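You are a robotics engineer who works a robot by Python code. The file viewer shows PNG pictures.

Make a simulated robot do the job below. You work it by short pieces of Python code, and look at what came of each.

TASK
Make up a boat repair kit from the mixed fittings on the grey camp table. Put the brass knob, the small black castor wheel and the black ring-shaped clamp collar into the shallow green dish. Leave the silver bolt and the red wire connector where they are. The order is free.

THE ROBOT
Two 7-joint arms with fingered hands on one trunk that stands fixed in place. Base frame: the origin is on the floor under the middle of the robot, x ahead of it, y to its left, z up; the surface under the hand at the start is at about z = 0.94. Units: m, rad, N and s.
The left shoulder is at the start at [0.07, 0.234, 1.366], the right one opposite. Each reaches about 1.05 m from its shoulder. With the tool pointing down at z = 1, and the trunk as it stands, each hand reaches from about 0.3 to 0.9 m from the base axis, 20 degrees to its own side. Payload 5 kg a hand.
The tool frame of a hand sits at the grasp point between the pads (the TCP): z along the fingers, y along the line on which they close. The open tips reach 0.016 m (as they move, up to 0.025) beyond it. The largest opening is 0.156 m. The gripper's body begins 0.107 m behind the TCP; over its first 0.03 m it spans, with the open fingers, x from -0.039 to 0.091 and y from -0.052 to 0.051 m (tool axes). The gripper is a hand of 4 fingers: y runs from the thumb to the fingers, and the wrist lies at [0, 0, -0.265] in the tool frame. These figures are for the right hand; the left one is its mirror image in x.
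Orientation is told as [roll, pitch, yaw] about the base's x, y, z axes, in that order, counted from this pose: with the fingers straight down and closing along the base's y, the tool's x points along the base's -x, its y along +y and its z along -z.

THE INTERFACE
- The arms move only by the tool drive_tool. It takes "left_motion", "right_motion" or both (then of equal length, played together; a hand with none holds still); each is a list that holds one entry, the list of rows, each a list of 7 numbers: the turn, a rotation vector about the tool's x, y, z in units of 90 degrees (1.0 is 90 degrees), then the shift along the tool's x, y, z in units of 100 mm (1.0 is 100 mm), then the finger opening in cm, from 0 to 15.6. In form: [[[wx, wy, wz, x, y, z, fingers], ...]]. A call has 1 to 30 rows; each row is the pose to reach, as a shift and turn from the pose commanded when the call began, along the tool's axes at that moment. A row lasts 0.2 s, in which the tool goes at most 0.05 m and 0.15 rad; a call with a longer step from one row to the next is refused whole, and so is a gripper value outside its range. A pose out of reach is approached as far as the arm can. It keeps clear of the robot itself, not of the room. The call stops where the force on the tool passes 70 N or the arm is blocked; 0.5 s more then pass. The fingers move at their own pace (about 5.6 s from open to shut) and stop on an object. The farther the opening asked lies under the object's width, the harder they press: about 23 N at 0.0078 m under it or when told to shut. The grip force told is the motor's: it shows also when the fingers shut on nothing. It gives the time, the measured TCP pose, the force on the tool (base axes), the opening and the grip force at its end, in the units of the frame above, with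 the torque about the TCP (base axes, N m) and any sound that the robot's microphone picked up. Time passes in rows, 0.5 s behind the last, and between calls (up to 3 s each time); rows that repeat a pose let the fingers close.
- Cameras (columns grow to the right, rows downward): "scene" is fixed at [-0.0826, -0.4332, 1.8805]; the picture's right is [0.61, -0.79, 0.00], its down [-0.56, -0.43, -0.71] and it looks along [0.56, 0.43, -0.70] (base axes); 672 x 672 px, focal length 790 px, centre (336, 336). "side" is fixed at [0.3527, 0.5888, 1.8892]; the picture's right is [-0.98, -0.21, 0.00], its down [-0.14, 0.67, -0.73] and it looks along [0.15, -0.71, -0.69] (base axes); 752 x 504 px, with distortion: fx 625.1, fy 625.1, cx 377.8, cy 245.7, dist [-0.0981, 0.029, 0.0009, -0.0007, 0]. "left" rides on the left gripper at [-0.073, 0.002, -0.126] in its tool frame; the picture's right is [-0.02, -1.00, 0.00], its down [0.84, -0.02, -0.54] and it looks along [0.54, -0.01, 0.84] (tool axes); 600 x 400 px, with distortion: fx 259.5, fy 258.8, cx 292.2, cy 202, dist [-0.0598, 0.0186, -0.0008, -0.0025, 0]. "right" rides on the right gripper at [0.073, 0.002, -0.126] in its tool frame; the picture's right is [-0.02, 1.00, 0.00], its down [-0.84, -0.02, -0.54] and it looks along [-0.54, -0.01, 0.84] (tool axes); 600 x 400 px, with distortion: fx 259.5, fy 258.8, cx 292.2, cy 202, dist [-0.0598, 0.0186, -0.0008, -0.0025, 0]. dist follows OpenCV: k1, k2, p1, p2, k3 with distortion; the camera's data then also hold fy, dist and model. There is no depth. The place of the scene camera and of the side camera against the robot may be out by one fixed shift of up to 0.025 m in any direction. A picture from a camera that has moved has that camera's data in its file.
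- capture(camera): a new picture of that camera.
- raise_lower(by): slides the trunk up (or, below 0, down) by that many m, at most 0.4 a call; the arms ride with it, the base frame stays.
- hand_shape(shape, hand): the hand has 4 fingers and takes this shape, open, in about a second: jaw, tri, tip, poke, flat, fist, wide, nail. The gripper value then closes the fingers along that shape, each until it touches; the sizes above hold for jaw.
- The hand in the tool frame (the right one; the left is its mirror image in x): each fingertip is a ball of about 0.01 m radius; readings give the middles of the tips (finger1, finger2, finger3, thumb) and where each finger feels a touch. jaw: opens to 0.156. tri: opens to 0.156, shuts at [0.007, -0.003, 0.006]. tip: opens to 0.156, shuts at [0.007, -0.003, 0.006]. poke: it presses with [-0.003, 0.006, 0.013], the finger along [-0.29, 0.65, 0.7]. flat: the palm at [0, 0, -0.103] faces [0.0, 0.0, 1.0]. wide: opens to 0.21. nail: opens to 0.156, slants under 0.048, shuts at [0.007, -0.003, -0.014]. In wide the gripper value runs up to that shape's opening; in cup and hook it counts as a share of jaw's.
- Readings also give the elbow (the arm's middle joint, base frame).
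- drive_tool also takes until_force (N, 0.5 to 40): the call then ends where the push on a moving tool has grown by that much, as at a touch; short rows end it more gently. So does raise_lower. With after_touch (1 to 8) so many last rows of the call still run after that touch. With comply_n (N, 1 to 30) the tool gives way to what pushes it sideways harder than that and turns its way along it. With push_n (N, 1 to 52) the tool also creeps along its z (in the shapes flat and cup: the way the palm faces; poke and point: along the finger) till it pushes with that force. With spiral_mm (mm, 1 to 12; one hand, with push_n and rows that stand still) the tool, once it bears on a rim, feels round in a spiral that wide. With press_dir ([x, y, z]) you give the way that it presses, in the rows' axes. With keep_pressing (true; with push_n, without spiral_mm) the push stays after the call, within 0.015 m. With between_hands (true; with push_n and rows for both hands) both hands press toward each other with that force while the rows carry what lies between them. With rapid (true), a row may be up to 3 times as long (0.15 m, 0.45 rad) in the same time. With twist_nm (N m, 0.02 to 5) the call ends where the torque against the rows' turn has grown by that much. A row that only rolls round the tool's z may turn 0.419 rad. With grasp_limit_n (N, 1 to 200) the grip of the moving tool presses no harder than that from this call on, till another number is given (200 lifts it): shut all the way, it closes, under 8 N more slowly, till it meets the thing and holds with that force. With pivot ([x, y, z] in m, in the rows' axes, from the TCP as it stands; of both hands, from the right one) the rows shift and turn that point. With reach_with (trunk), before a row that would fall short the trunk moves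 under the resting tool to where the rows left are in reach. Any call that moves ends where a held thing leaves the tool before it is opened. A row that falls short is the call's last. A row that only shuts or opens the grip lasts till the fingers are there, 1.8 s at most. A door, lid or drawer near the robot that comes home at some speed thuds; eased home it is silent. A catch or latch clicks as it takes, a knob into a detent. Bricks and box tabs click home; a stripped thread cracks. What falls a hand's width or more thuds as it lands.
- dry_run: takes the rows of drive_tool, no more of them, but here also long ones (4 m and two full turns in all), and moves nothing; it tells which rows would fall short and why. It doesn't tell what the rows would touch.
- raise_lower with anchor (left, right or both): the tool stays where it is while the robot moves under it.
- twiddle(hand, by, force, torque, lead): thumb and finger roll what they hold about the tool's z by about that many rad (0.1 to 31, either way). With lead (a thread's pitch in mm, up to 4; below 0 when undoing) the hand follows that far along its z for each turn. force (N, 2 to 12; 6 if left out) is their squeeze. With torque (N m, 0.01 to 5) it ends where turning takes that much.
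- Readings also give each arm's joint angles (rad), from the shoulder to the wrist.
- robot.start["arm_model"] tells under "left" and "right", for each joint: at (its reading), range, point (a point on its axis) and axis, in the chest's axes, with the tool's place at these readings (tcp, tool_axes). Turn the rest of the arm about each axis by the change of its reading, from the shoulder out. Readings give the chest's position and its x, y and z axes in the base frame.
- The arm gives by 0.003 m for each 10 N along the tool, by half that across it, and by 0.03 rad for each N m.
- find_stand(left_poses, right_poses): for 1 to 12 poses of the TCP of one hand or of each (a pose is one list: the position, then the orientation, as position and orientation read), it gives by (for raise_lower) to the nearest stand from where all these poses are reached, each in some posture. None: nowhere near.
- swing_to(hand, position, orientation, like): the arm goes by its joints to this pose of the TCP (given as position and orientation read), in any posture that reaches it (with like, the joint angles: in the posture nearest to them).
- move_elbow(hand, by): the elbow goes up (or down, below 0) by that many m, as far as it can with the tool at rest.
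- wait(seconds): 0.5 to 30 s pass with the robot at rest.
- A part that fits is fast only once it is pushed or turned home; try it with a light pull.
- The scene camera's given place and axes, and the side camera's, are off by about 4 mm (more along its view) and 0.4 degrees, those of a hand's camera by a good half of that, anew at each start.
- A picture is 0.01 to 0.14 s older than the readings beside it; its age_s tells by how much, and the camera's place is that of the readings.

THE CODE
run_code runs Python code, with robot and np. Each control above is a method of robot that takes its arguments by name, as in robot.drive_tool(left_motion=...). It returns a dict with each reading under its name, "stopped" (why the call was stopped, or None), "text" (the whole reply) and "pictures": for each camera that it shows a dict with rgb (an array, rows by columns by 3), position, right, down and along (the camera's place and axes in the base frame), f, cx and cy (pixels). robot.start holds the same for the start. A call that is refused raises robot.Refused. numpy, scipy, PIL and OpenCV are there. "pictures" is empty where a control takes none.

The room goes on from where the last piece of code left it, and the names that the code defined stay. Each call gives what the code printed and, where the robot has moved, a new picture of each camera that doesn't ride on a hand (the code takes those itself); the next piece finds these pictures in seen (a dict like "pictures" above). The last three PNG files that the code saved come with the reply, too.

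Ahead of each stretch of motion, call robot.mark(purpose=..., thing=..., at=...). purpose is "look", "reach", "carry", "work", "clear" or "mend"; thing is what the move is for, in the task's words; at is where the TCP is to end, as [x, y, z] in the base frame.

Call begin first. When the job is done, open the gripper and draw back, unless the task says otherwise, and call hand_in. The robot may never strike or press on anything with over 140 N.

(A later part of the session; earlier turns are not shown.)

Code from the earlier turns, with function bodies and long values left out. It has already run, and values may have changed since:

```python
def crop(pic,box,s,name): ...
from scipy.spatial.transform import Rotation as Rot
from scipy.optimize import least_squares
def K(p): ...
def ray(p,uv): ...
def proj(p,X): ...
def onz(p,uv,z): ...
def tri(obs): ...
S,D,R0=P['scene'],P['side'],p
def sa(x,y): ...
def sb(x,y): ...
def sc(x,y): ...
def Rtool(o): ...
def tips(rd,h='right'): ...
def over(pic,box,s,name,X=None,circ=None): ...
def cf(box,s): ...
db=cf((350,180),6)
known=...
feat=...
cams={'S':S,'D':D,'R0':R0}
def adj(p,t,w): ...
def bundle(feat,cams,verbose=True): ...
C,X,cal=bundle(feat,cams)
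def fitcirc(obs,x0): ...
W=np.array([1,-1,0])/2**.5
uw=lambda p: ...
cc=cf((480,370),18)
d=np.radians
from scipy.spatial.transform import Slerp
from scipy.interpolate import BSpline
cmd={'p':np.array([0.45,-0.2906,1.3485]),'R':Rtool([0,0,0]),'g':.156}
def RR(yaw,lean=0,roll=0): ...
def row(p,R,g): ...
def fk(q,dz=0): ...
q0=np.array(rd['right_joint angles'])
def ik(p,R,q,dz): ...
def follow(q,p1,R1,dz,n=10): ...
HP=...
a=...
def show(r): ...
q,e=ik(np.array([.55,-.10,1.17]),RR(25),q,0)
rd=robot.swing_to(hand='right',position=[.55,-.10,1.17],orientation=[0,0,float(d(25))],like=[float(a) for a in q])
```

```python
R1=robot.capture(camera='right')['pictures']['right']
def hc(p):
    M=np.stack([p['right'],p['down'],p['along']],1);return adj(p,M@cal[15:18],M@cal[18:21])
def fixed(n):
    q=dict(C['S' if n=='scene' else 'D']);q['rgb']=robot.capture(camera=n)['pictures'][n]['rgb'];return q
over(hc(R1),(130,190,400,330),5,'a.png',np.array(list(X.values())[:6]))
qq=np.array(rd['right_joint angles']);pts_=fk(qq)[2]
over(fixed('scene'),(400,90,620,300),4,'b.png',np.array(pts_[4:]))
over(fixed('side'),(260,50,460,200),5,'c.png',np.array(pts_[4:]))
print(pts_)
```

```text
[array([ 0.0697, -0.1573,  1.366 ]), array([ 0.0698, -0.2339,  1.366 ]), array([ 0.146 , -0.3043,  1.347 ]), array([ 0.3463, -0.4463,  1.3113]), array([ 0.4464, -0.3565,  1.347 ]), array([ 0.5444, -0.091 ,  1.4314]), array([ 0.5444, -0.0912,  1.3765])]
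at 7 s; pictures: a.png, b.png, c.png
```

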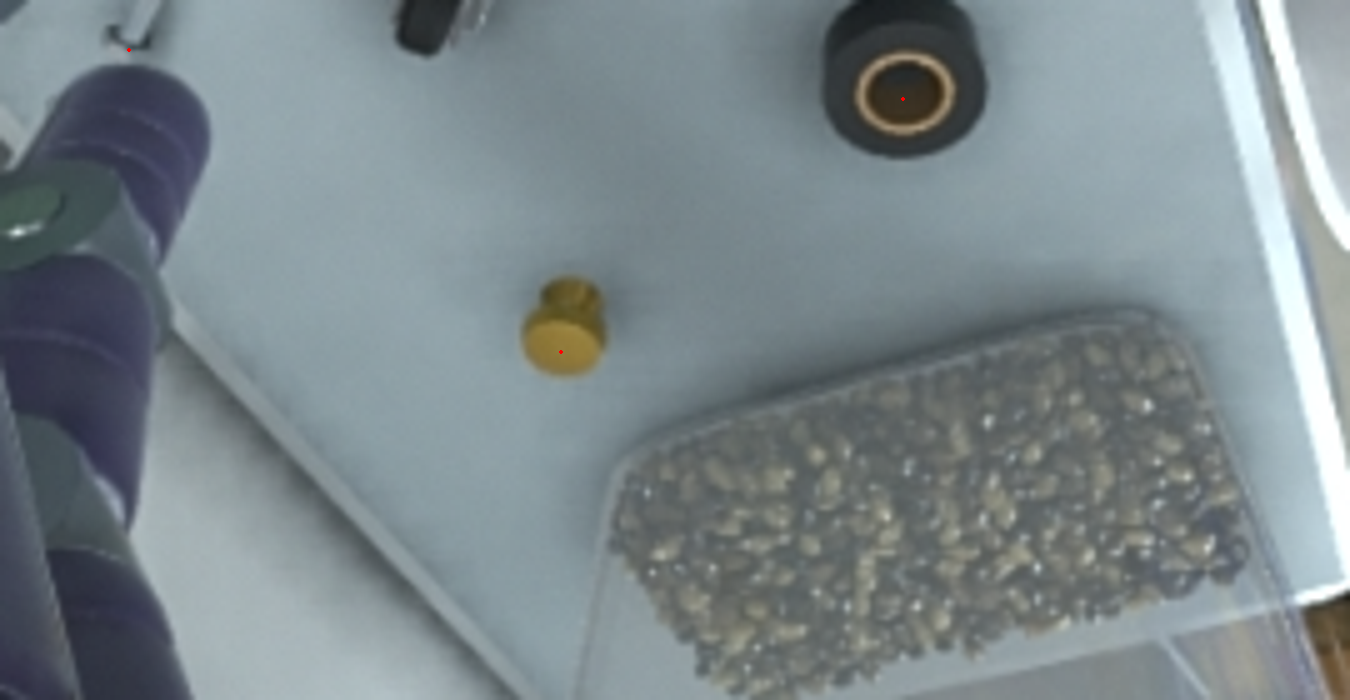

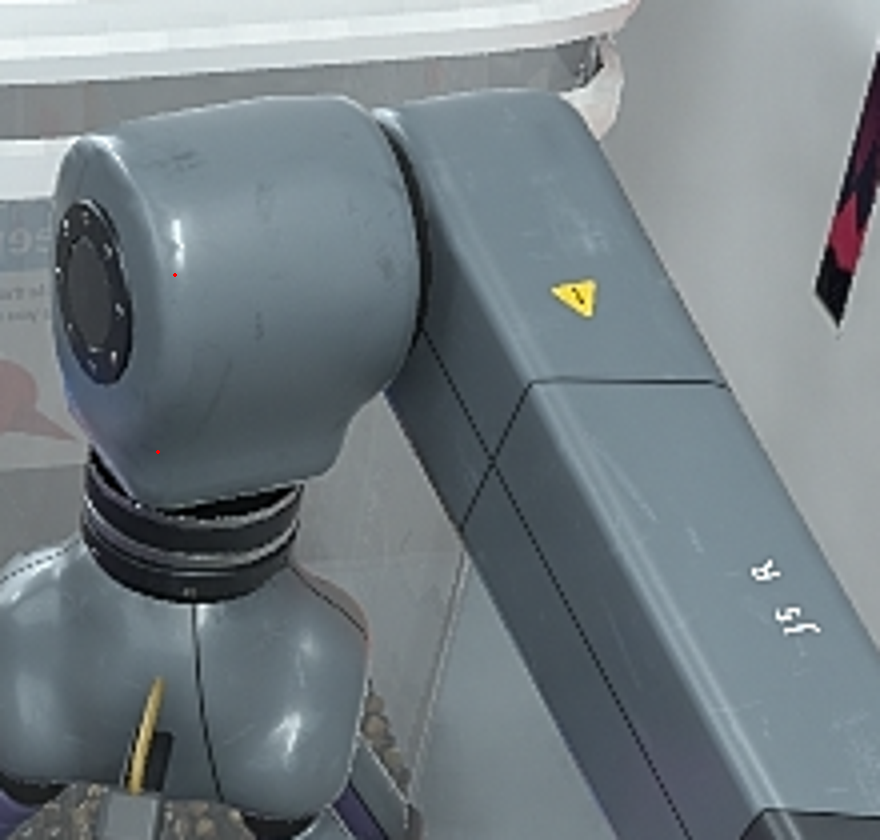

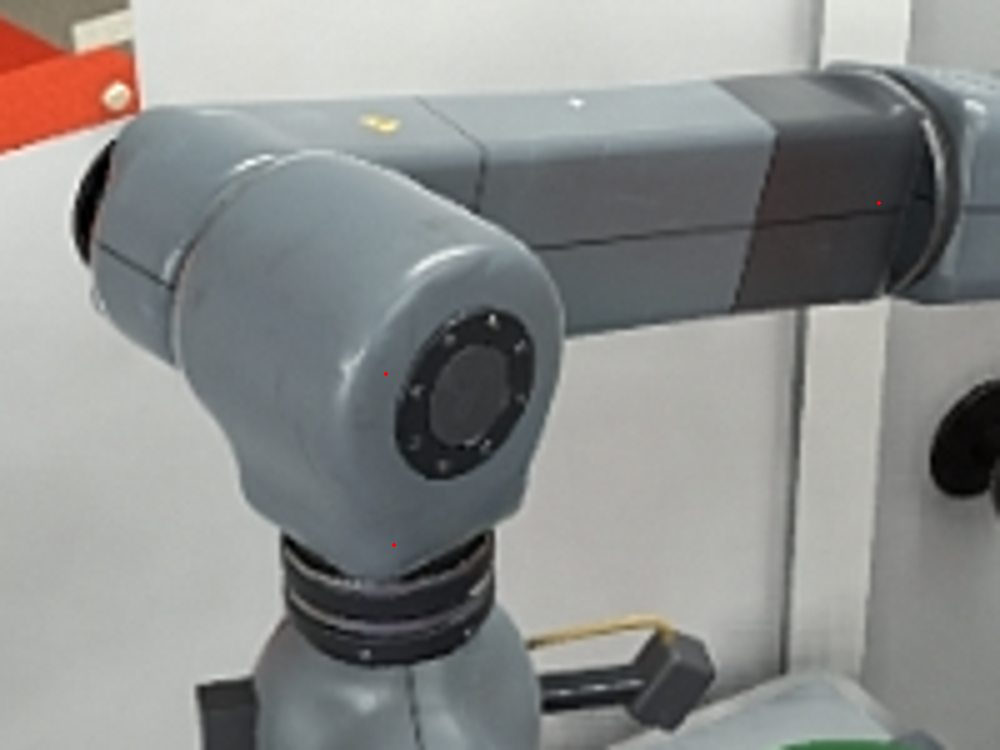

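```python
def plan(way,R=None,g=None,n=None,gspan=(0,1),rspan=(0,1),v=.03):
    R=cmd['R'] if R is None else R; g=cmd['g'] if g is None else g
    ctrl=np.array([cmd['p']]+[np.array(w,float) for w in way]);k=min(2,len(ctrl)-1)
    kn=np.r_[[0]*k,np.linspace(0,1,len(ctrl)-k+1),[1]*k]
    c=BSpline(kn,ctrl,k)(np.linspace(0,1,600));L=np.r_[0,np.cumsum(np.linalg.norm(np.diff(c,axis=0),axis=1))]
    ang=Rot.from_matrix(cmd['R'].T@R).magnitude()
    if n is None: n=int(min(30,max(3,np.ceil(1.5*L[-1]/v),np.ceil(ang*2.2/.14))))
    sl=Slerp([0,1],Rot.from_matrix([cmd['R'],R]));out=[]
    for t in np.linspace(0,1,n+1)[1:]:
        s=t*t*(3-2*t)
        p=np.array([np.interp(s*L[-1],L,c[:,i]) for i in range(3)])
        sr=np.clip((s-rspan[0])/(rspan[1]-rspan[0]),0,1);sg=np.clip((t-gspan[0])/(gspan[1]-gspan[0]),0,1)
        out.append((p,sl(sr).as_matrix(),cmd['g']+(g-cmd['g'])*sg))
    return out
def go(pl,**kw):
    global rd
    rd=robot.drive_tool(right_motion=[[row(*a) for a in pl]],**kw)
    if rd['stopped']: cmd.update(p=np.array(rd['right_position']),R=Rtool(rd['right_orientation']),g=pl[-1][2])
    else: cmd.update(p=pl[-1][0],R=pl[-1][1],g=pl[-1][2])
    show(rd);return rd
def dry(pl): print(robot.dry_run(right_motion=[[row(*a) for a in pl]])['text'])
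Rg=RR(30)
tp=X['ringtop']-Rg@[.012,-.002,0]
go(plan([[tp[0]-.01,tp[1]-.007,1.11],[tp[0],tp[1],1.015]],Rg,.075,n=14,gspan=(0,.9)))
R2=robot.capture(camera='right')['pictures']['right']
over(hc(R2),(0,0,600,400),2,'a.png',np.vstack([tips(rd),X['ringtop'],X['knobtop']]))
```

```text
stop None t 10.1
  position [0.6906, -0.0025, 1.0161]
  orientation [0.002, 0.002, 0.519]
  ft_force [0.5, -0.1, -0.6]
  ft_torque [0.03, 0.0, -0.01]
  width 0.0722
  finger_force 0.1
  fingertips [[0.0221, 0.0453, 0.0061], [-0.0215, 0.0451, 0.0057], [-0.0223, -0.0457, 0.0074], [0.0219, -0.0458, 0.0058]]
  joint angles [1.309, 0.319, -1.351, 1.107, -1.855, 1.58, 1.812]
  elbow [0.4047, -0.3132, 1.2822]
 > right joints allow a turn about the tool's z of: [1.222, -4.712]
at 10 s; pictures: scene, side, a.png
```

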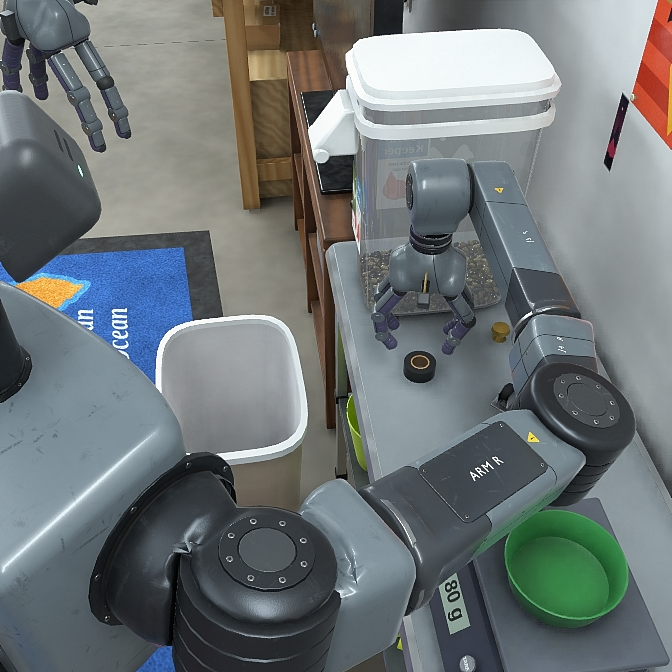

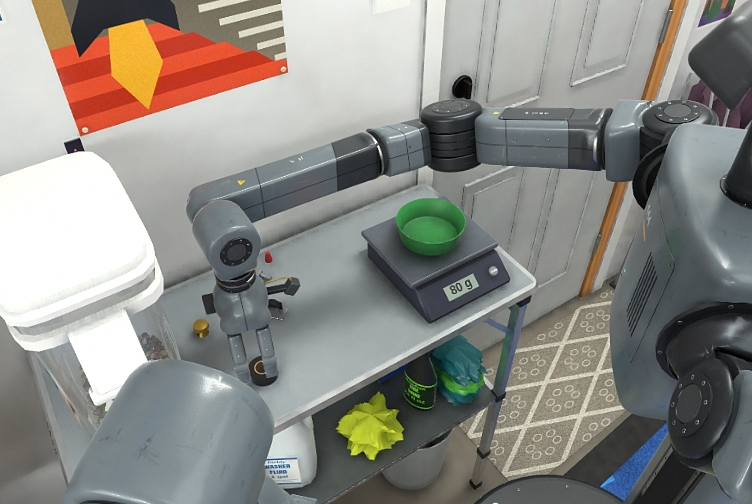

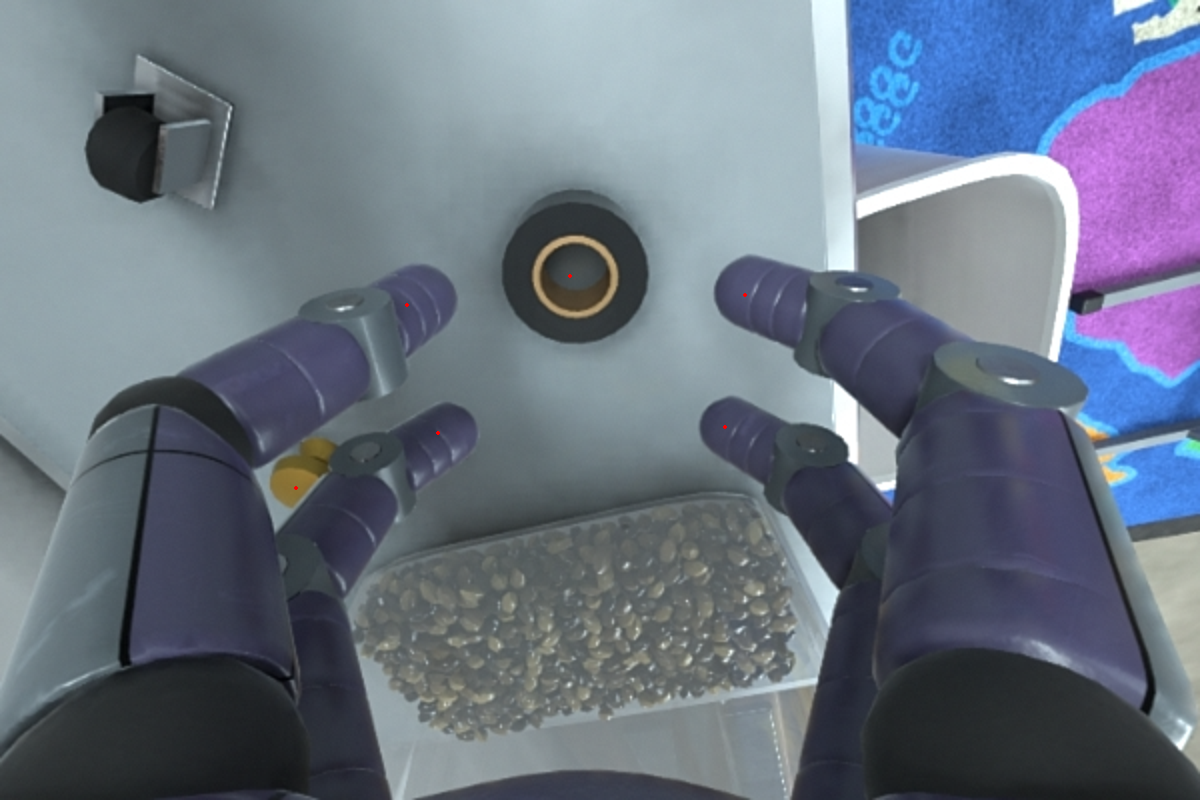

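```python
def tool_on_x(p,r,uv,x):
    o,v=ray(p,uv);Rm=Rtool(r['right_orientation']);o=Rm.T@(o-r['right_position']);v=Rm.T@v
    return o+v*(x-o[0])/v[0]
for nm,uv,x in [('f1 dist',(852,283),.033),('f1 mid',(1005,373),.034),('th dist',(340,301),.033),('f2 dist',(814,446),-.011),('f3 dist',(366,451),-.011),('f1 dist out',(900,292),.033),('f1 dist in',(808,278),.033),('f1 mid out',(1087,392),.034),('th dist out',(299,310),.033)]:
    print(nm,tool_on_x(hc(R2),rd,sc(*uv),x))
for nm,uv,x in [('open f1 dist',(973,290),.033),('open f1 mid',(1048,376),.034)]:
    print(nm,tool_on_x(hc(R0),robot.start,sc(*uv),x))
S2=fixed('scene');D2=fixed('side')
over(S2,(360,260,500,390),8,'a.png',tips(rd),.01)
over(hc(R2),(30,15,130,115),10,'b.png')
over(S2,(490,495,640,640),7,'c.png')
```

```text
f1 dist [ 0.033   0.0623 -0.0155]
f1 mid [ 0.034   0.0674 -0.0583]
th dist [ 0.033  -0.0512 -0.0187]
f2 dist [-0.011   0.062  -0.0181]
f3 dist [-0.011  -0.0579 -0.0156]
f1 dist out [ 0.033   0.0703 -0.0214]
f1 dist in [ 0.033   0.0536 -0.0118]
f1 mid out [ 0.034   0.0758 -0.0643]
th dist out [ 0.033  -0.0584 -0.0231]
open f1 dist [ 0.033   0.0789 -0.0298]
open f1 mid [ 0.034   0.0663 -0.0659]
at 10 s; pictures: a.png, b.png, c.png
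```

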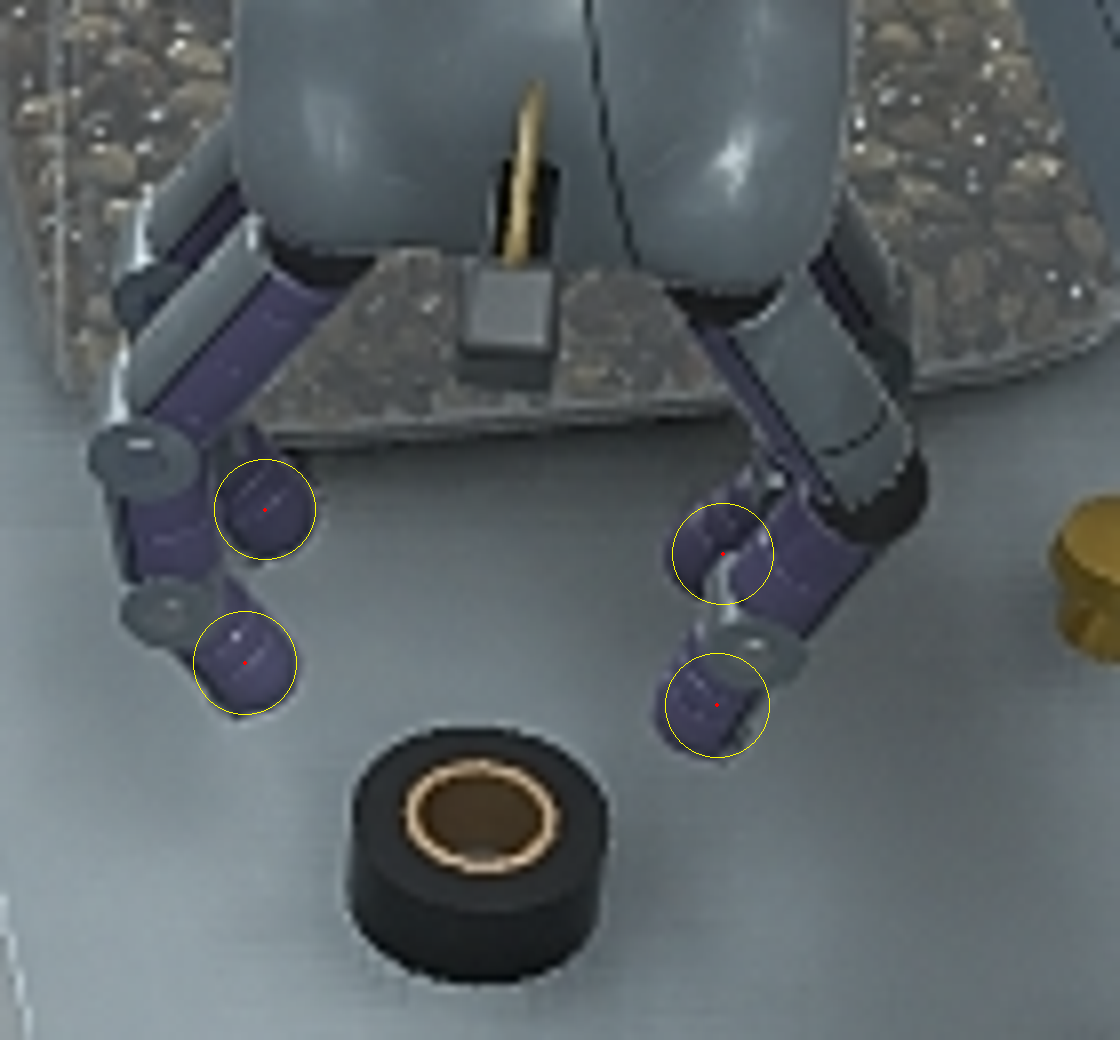

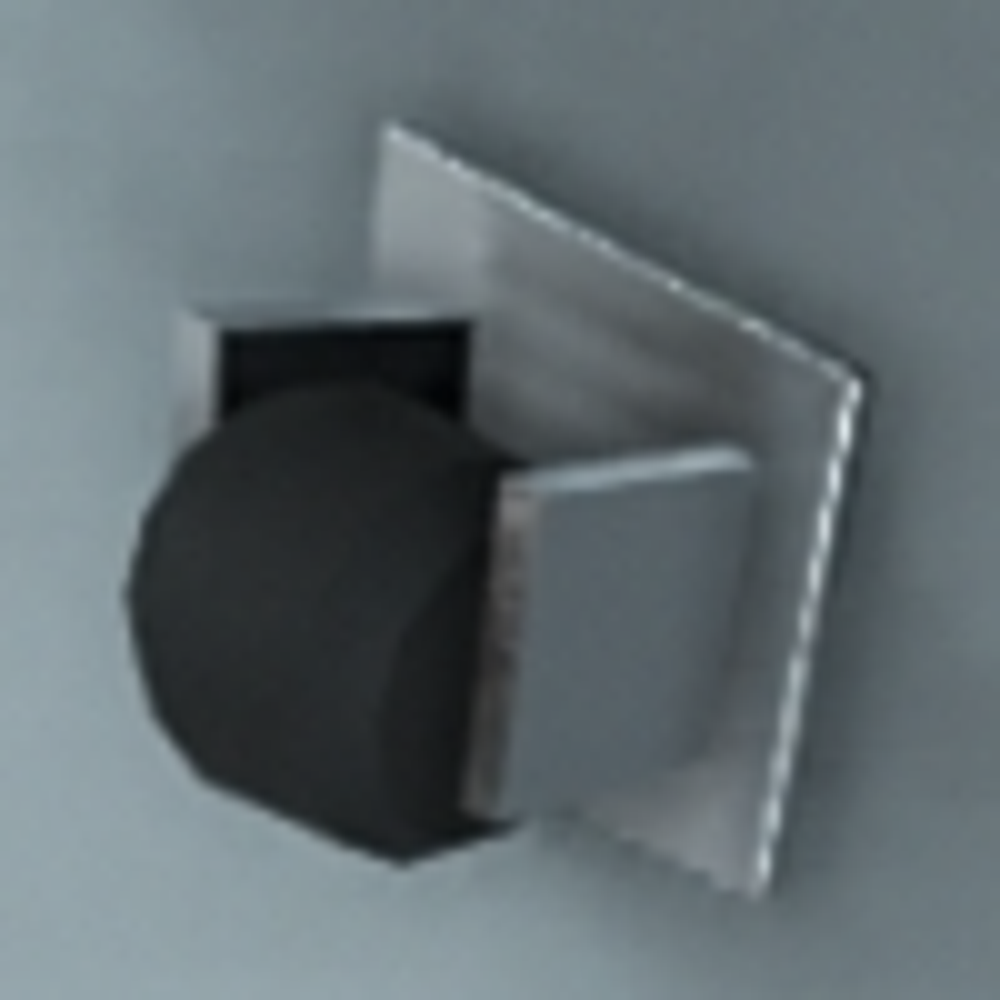

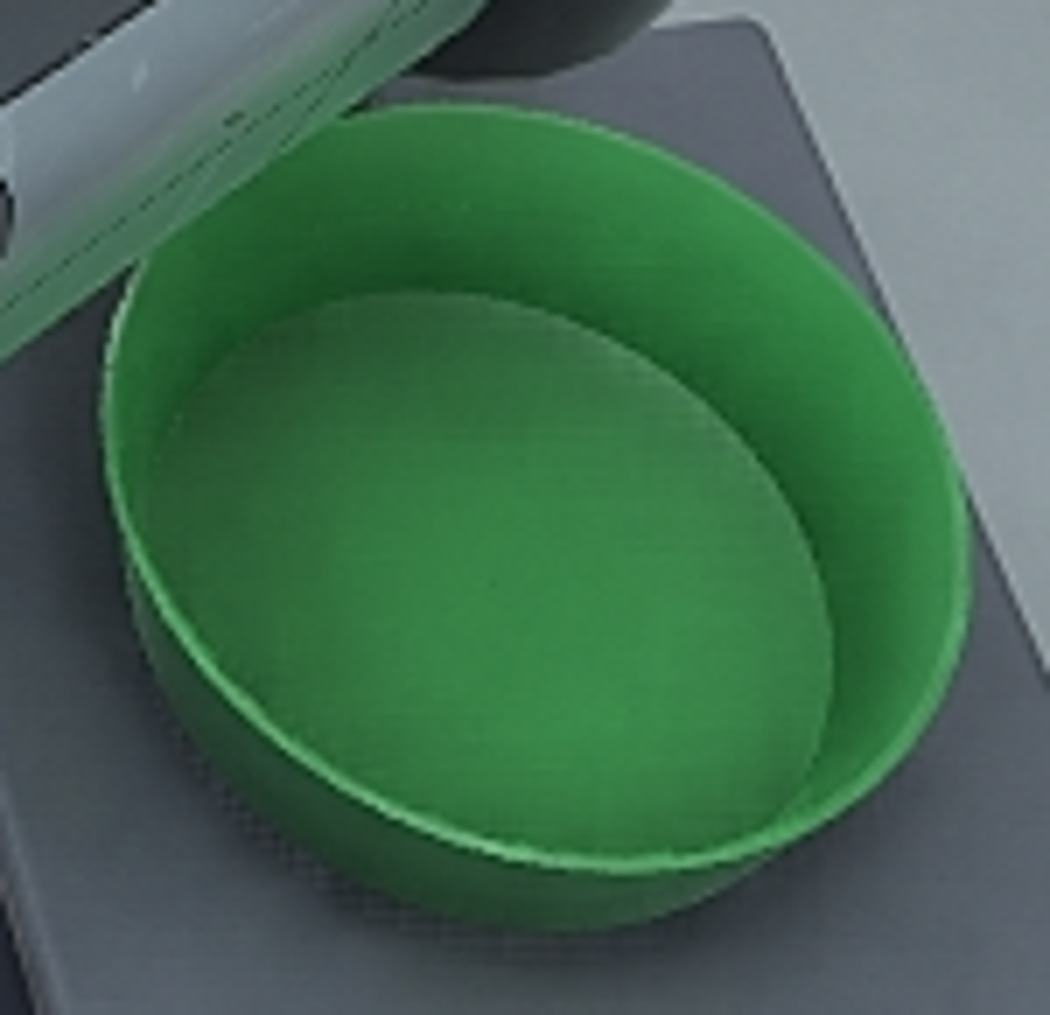

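```python
r1=cf((130,190),5);r2b=cf((30,15),10);s2a=cf((360,260),8);s2c=cf((490,495),7)
cams.update(R1=R1,R2=R2)
feat['knobtop'].update(R1=r1(563,347));feat['ringtop'].update(R1=r1(905,93),R2=sc(575.5,277))
feat['c1'].update(R2=r2b(857,383));feat['c2'].update(R2=r2b(385,125))
feat['c3']={'R2':r2b(760,897),'D':sb(563,516)}
feat['cheekL']={'R2':r2b(540,490),'S':cc(325,422),'D':sb(653,478)}
feat['cheekR']={'R2':r2b(205,320),'S':cc(505,510),'D':sb(672,437)}
T2=tips(rd)
known+= [('S',T2[0],s2a(243,667)),('S',T2[1],s2a(266,513)),('S',T2[3],s2a(706,709))]
C,X,cal=bundle(feat,cams)
rim=[('D',db(*q)) for q in [(279,250),(480,108),(695,255),(500,381),(620,147),(340,152)]]+[('S',s2c(*q)) for q in [(106,410),(460,106),(968,560),(630,866),(262,722),(140,560),(440,828),(850,795),(750,200),(895,355)]]+[('R0',sc(*q)) for q in [(399,155),(490,63),(583,165),(495,259)]]
print('rim',fitcirc(rim,[.44,-.36,1.05,.07]))
fl=[('D',db(*q)) for q in [(318,295),(480,217),(644,310),(380,235),(580,240)]]+[('S',s2c(*q)) for q in [(148,500),(410,290),(834,660),(250,343),(600,335),(760,470),(790,800)]]+[('R0',sc(*q)) for q in [(429,155),(567,160),(500,231)]]
print('floor',fitcirc(fl,[.44,-.36,1.01,.06]))
z=X['ringtop'][2]
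print('ring r',[np.linalg.norm(onz(C['R2'],sc(*q),z)-X['ringtop']) for q in [(502,273),(649,273),(577,343),(575,202)]])
def circ(c,r,n=40): return np.array([[c[0]+r*np.cos(a),c[1]+r*np.sin(a),c[2]] for a in np.linspace(0,2*np.pi,n,endpoint=False)])
k=X['knobtop']
over(C['S'],(395,310,520,390),9,'a.png',np.vstack([circ(X['ringtop'],.026),circ([*X['ringtop'][:2],.941],.026),circ([*k[:2],.941],.011,16),circ([*k[:2],.961],.0155,20)]))
over(C['D'],(185,310,290,395),10,'b.png',np.vstack([circ(X['ringtop'],.026),circ([*X['ringtop'][:2],.941],.026),circ([*k[:2],.941],.011,16),circ([*k[:2],.961],.0155,20)]))
```

```text
[[-0.0083 -0.0051 -0.0092]
 [-0.0025 -0.0009  0.0008]
 [ 0.0067 -0.0032 -0.0032]
 [ 0.0014  0.0004 -0.0018]
 [ 0.0023  0.0009  0.0024]
 [-0.0004 -0.0001 -0.0003]
 [-0.0009  0.002   0.0002]] 11.78825908375439
knobtop [ 0.8277 -0.0759  0.9655] {'S': array([0.1, 0.3]), 'D': array([0.2, 0.2]), 'R0': array([ 0.2, -0. ]), 'R1': array([-0.1,  0.6])}
ringtop [ 0.6813 -0.0103  0.9635] {'S': array([-0.8,  0. ]), 'D': array([0.3, 0.3]), 'R0': array([-0. , -0.2]), 'R1': array([0.3, 0.9]), 'R2': array([-0.6, -0. ])}
redtop [ 0.7693 -0.2893  0.9663] {'S': array([ 0.1, -0.3]), 'D': array([0.2, 0.3]), 'R0': array([-0.2, -0.1])}
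bolthead [ 0.773  -0.2414  0.9473] {'S': array([-0. , -0.1]), 'D': array([-0.2, -0.1]), 'R0': array([-0.1, -0.6])}
c1 [ 0.6887 -0.1382  0.9424] {'S': array([-0. , -0.2]), 'D': array([-0.1, -0.1]), 'R0': array([-0.3, -0.1]), 'R2': array([ 0.1, -0. ])}
c2 [ 0.6869 -0.1668  0.9442] {'S': array([ 0.4, -0. ]), 'D': array([0.1, 0.1]), 'R0': array([0.4, 0. ]), 'R2': array([ 0., -0.])}
sc1 [ 0.4522 -0.2213  1.0059] {'S': array([0.3, 0.1]), 'D': array([-0.4, -0.1]), 'R0': array([ 0.6, -0.3])}
sc2 [ 0.58   -0.3498  1.0062] {'S': array([-0.1, -0. ]), 'D': array([-0.1, -0. ]), 'R0': array([-0.1, -0.1])}
sc3 [ 0.4259 -0.4993  1.0094] {'D': array([0.7, 0.1]), 'R0': array([0. , 0.4])}
scfoot [ 0.4083 -0.1852  0.9494] {'S': array([-0.3,  0.3]), 'D': array([-0.1, -0.3]), 'R0': array([0.1, 0.3])}
c3 [ 0.7279 -0.1397  0.942 ] {'R2': array([-0.,  0.]), 'D': array([0.1, 0.1])}
cheekL [ 0.6966 -0.1435  0.965 ] {'R2': array([ 0. , -0.1]), 'S': array([-0.,  0.]), 'D': array([-0.4, -0.1])}
cheekR [ 0.6955 -0.161   0.9667] {'R2': array([ 0.1, -0. ]), 'S': array([-0.1,  0.1]), 'D': array([-0.2, -0.5])}
rim (array([ 0.4386, -0.361 ,  1.0544,  0.0689]), np.float64(0.0027724003840043504))
floor (array([ 0.4382, -0.3614,  1.0158,  0.0568]), np.float64(0.0016074419694967479))
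ring r [np.float64(0.025522764651078823), np.float64(0.026525077751220077), np.float64(0.026081642376270135), np.float64(0.02563908481226935)]
at 10 s; pictures: a.png, b.png
```

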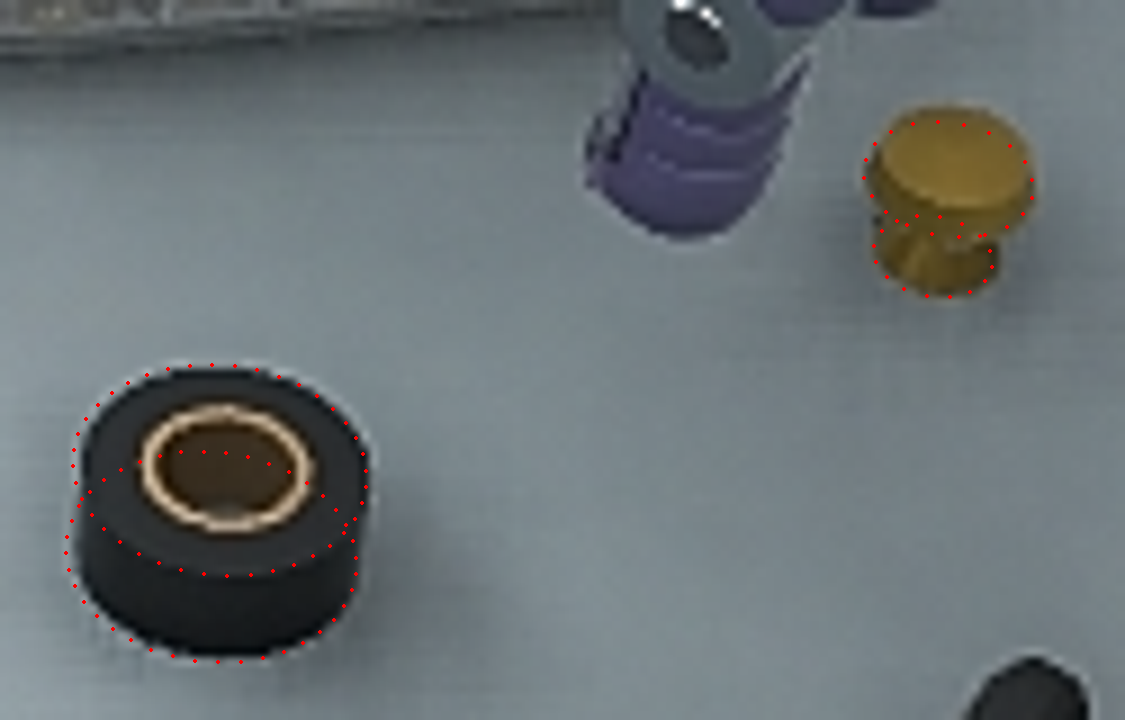

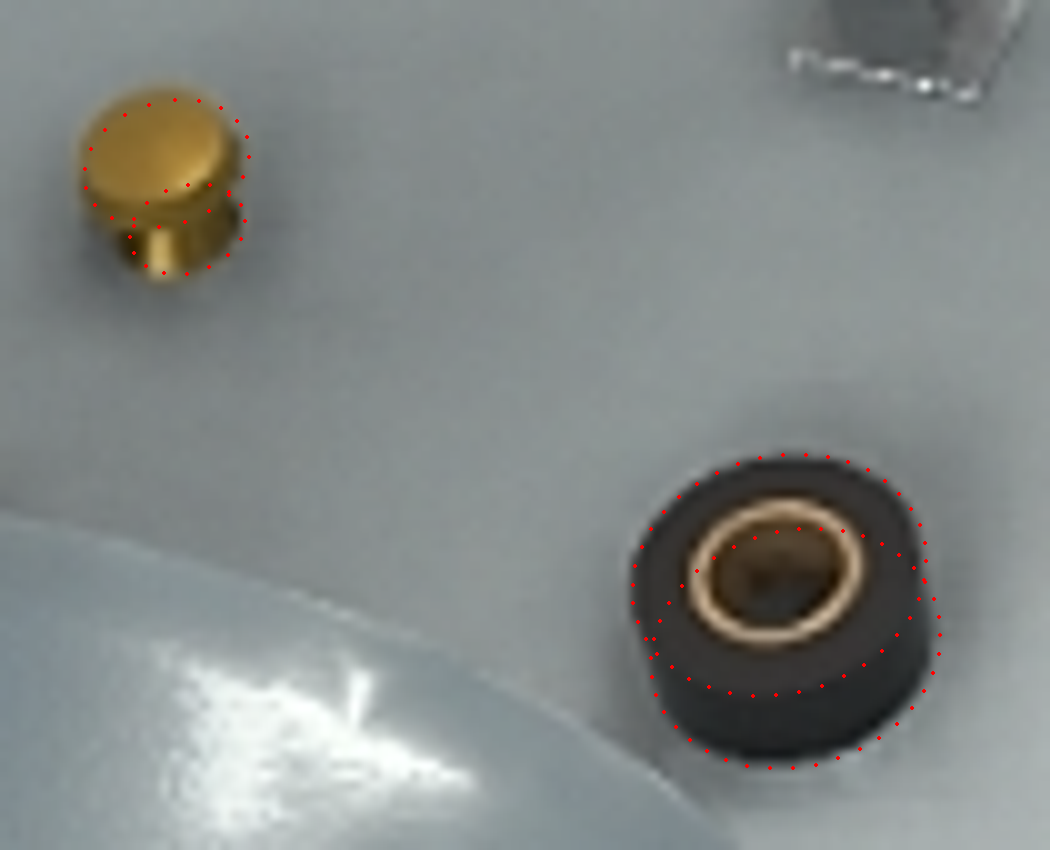

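```python
rx,ry=.6813,-.0102
robot.mark(purpose='reach',thing='black ring-shaped clamp collar',at=[rx,ry,.9625])
go(plan([[rx,ry,.995],[rx,ry,.9625]],g=.055,n=7))
if not rd['stopped'] and abs(rd['right_ft_force'][2])<3:
    go([(cmd['p'],cmd['R'],0.)]*2,grasp_limit_n=10)
R3=robot.capture(camera='right')['pictures']['right'];rd3=rd
over(hc(R3),(0,0,600,400),2,'a.png',np.vstack([tips(rd),X['ringtop']]))
S3=fixed('scene')
over(S3,(360,280,490,400),8,'b.png',tips(rd),.01)
```

```text
stop None t 12.0
  position [0.681, -0.0101, 0.9761]
  orientation [-0.028, 0.004, 0.524]
  ft_force [0.6, -1.2, 25.0]
  ft_torque [-1.19, -0.1, 0.05]
  width 0.0577
  finger_force 0.1
  fingertips [[0.0214, 0.0368, 0.0069], [-0.022, 0.0374, 0.0067], [-0.0218, -0.0366, 0.006], [0.0217, -0.0388, 0.0058]]
  joint angles [1.269, 0.325, -1.386, 1.115, -1.895, 1.534, 1.819]
  elbow [0.3984, -0.3151, 1.2738]
 > right_touch: [-, -, -, [0.0186, -0.0409, 0.0159]]
 > right joints allow a turn about the tool's z of: [1.222, -4.712]
at 12 s; pictures: scene, side, a.png, b.png
```

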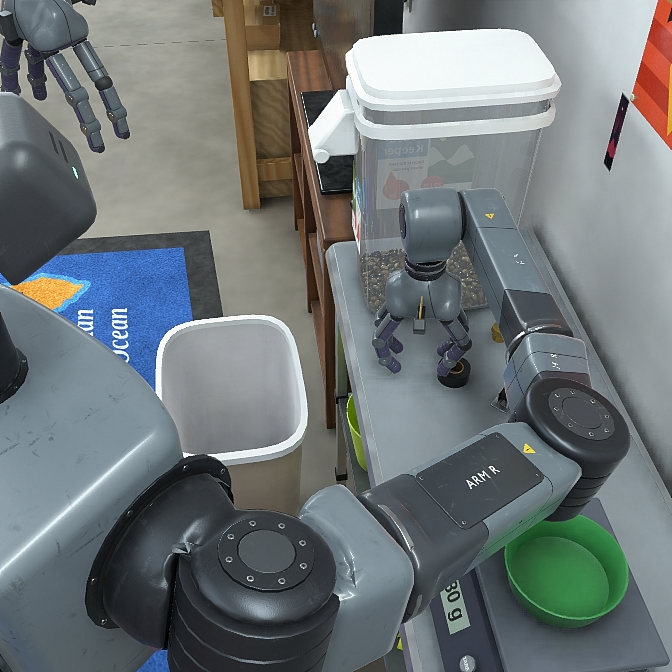

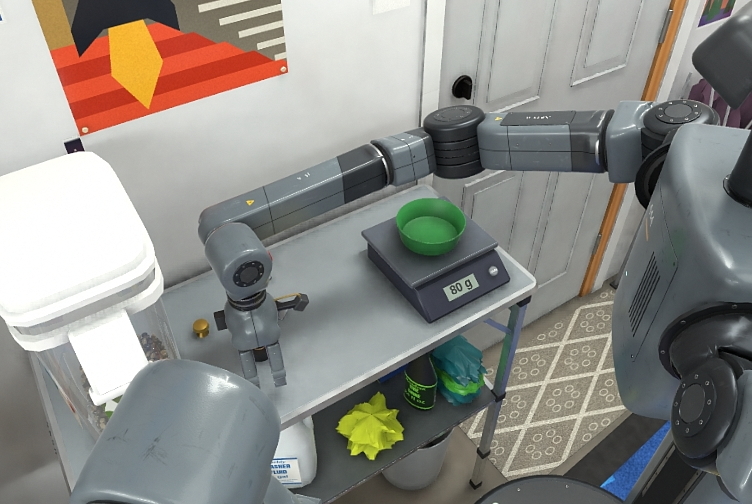

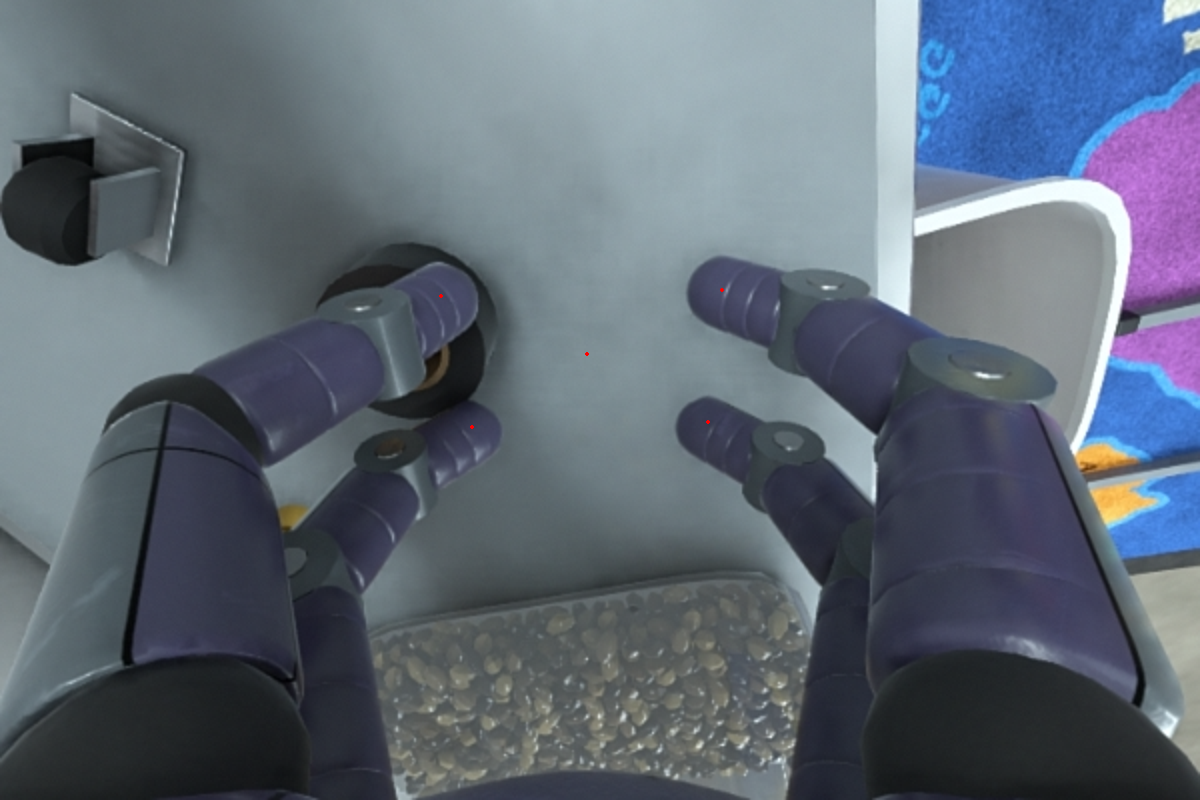

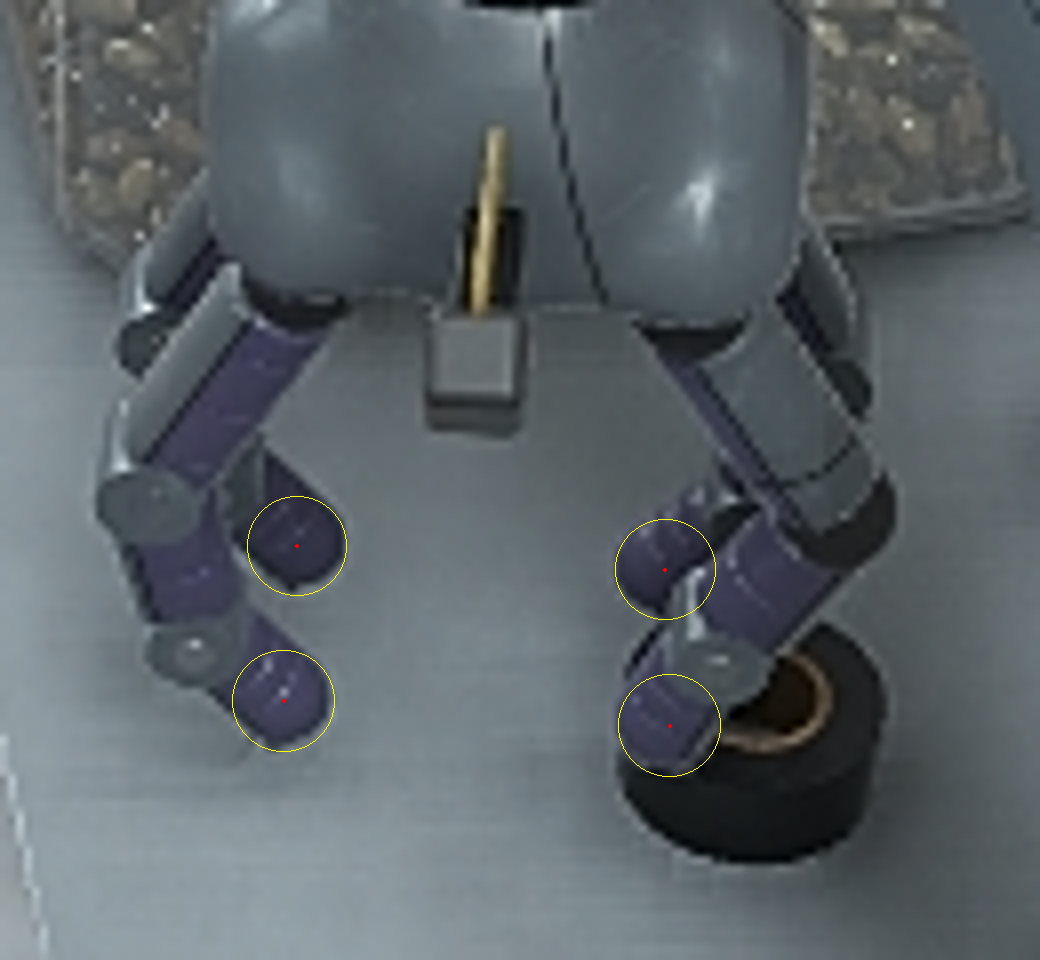

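```python
robot.mark(purpose='mend',thing='black ring-shaped clamp collar',at=[rx,ry,1.0])
go(plan([[rx,ry,1.0]],g=.065,n=4,gspan=(.5,1)))
R4=robot.capture(camera='right')['pictures']['right']
over(hc(R4),(0,0,600,400),2,'a.png',np.vstack([X['knobtop'],X['c1'],X['c2'],X['c3']]))
S4=fixed('scene')
over(S4,(400,310,530,420),8,'b.png',np.vstack([X['knobtop'],X['c1'],X['c2']]))
```

```text
stop None t 13.3
  position [0.6811, -0.0083, 1.0012]
  orientation [0.003, 0.001, 0.526]
  ft_force [0.5, -0.2, 0.9]
  ft_torque [0.0, 0.02, 0.01]
  width 0.0644
  finger_force 0.1
  fingertips [[0.0227, 0.0409, 0.0054], [-0.0219, 0.0413, 0.0061], [-0.022, -0.0425, 0.0055], [0.0226, -0.0417, 0.0079]]
  joint angles [1.288, 0.349, -1.361, 1.15, -1.862, 1.562, 1.819]
  elbow [0.4, -0.3238, 1.278]
 > right joints allow a turn about the tool's z of: [1.222, -4.712]
at 13 s; pictures: scene, side, a.png, b.png
```

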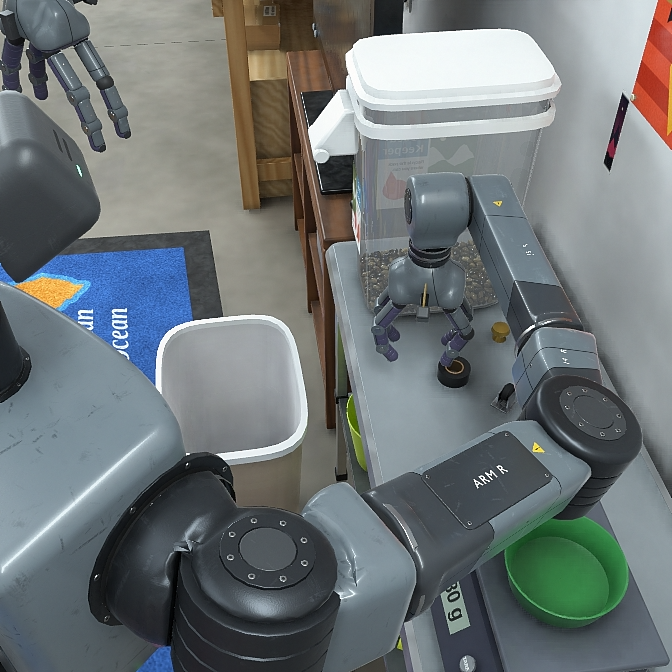

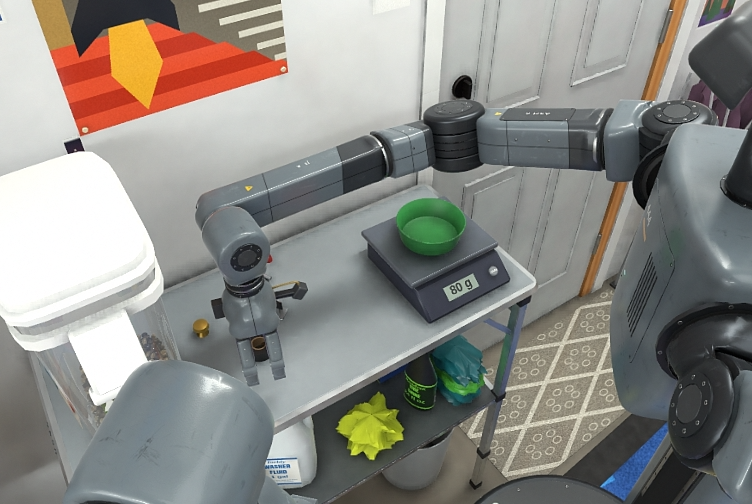

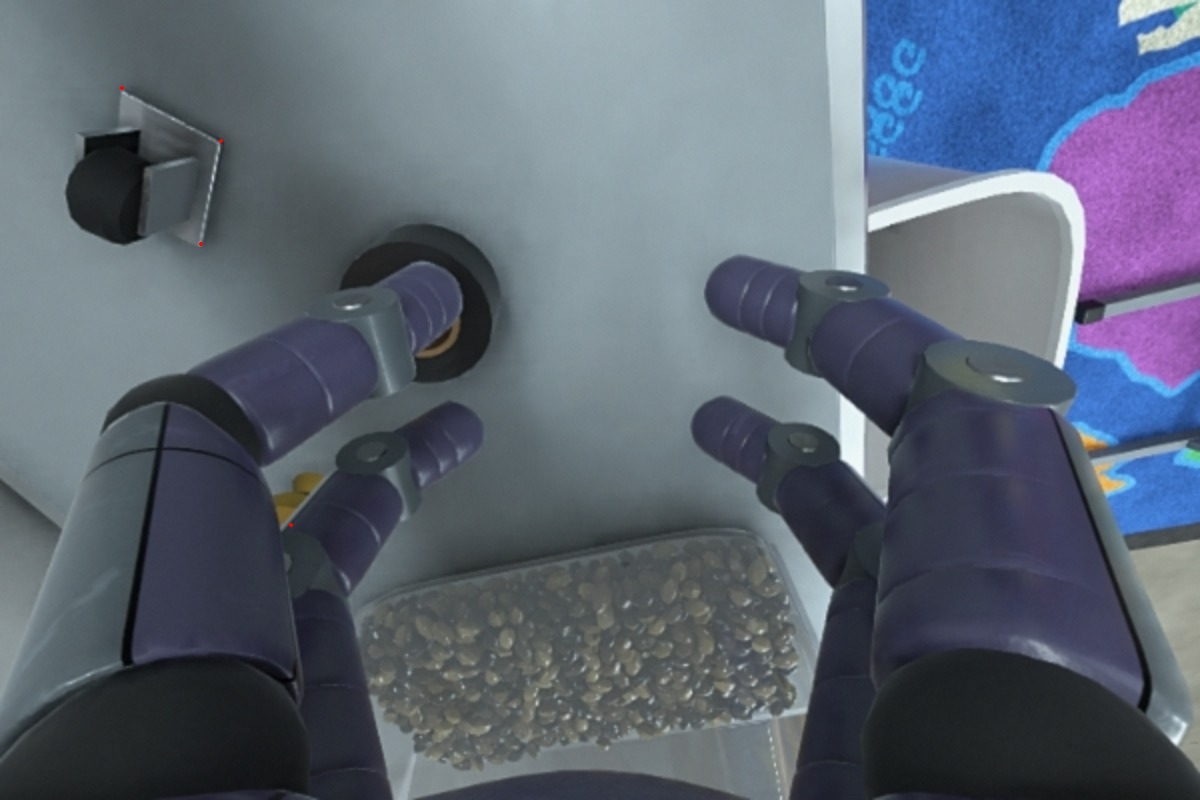

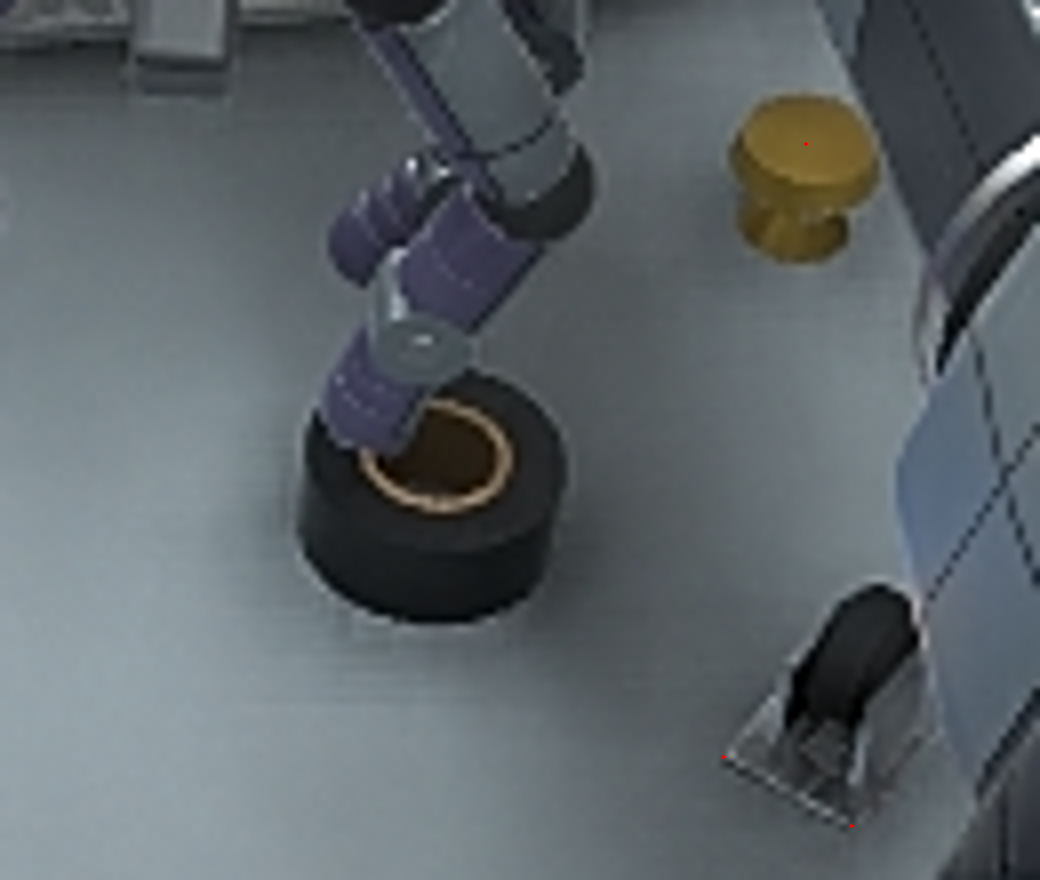

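```python
s4=cf((400,310),8)
a=onz(S4,s4(436,455),.9635)-onz(S4,sa(151,310),.9635)+X['ringtop']
pp=[onz(hc(R4),sc(*q),.9635) for q in [(341,284),(410,243),(492,320),(430,382),(470,367)]]
b=least_squares(lambda x:[np.linalg.norm(p[:2]-x)-.0258 for p in pp],a[:2]);print(a,b.x,b.fun)
assert np.linalg.norm(a[:2]-b.x)<.003
rx,ry=(a[:2]+b.x)/2
robot.mark(purpose='reach',thing='black ring-shaped clamp collar',at=[float(rx),float(ry),.962])
go(plan([[rx,ry,1.003],[rx,ry,.984]],g=.06,n=6))
if abs(rd['right_ft_force'][2])<3: go(plan([[rx,ry,.962]],n=4),until_force=4)
R5=robot.capture(camera='right')['pictures']['right']
over(hc(R5),(0,0,600,400),2,'a.png',np.vstack([tips(rd),[*rd['right_position'][:2],.963]]))
```

```text
[ 0.7052 -0.0594  0.9635] [ 0.7063 -0.0595] [-0.0002 -0.0005  0.0002 -0.0002 -0.0005]
stop None t 14.7
  position [0.7068, -0.0603, 0.9849]
  orientation [0.003, 0.002, 0.526]
  ft_force [-0.4, 0.5, 0.5]
  ft_torque [-0.02, -0.01, -0.01]
  width 0.0605
  finger_force 0.0
  fingertips [[0.022, 0.0392, 0.0059], [-0.0217, 0.0394, 0.0067], [-0.0222, -0.0393, 0.006], [0.0221, -0.039, 0.0059]]
  joint angles [1.274, 0.405, -1.358, 1.096, -1.857, 1.531, 1.714]
  elbow [0.3917, -0.3446, 1.2751]
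 > right joints allow a turn about the tool's z of: [1.222, -4.712]
stop None t 16.1
  position [0.706, -0.0597, 0.9621]
  orientation [0.003, 0.002, 0.526]
  ft_force [0.5, 0.4, -0.2]
  ft_torque [-0.01, 0.0, 0.01]
  width 0.0607
  finger_force 0.0
  fingertips [[0.022, 0.0392, 0.0059], [-0.0217, 0.0394, 0.0067], [-0.0222, -0.0393, 0.006], [0.0221, -0.039, 0.0059]]
  joint angles [1.25, 0.396, -1.368, 1.075, -1.869, 1.497, 1.705]
  elbow [0.3923, -0.3376, 1.2679]
 > right joints allow a turn about the tool's z of: [1.222, -4.712]
at 16 s; pictures: scene, side, a.png
```

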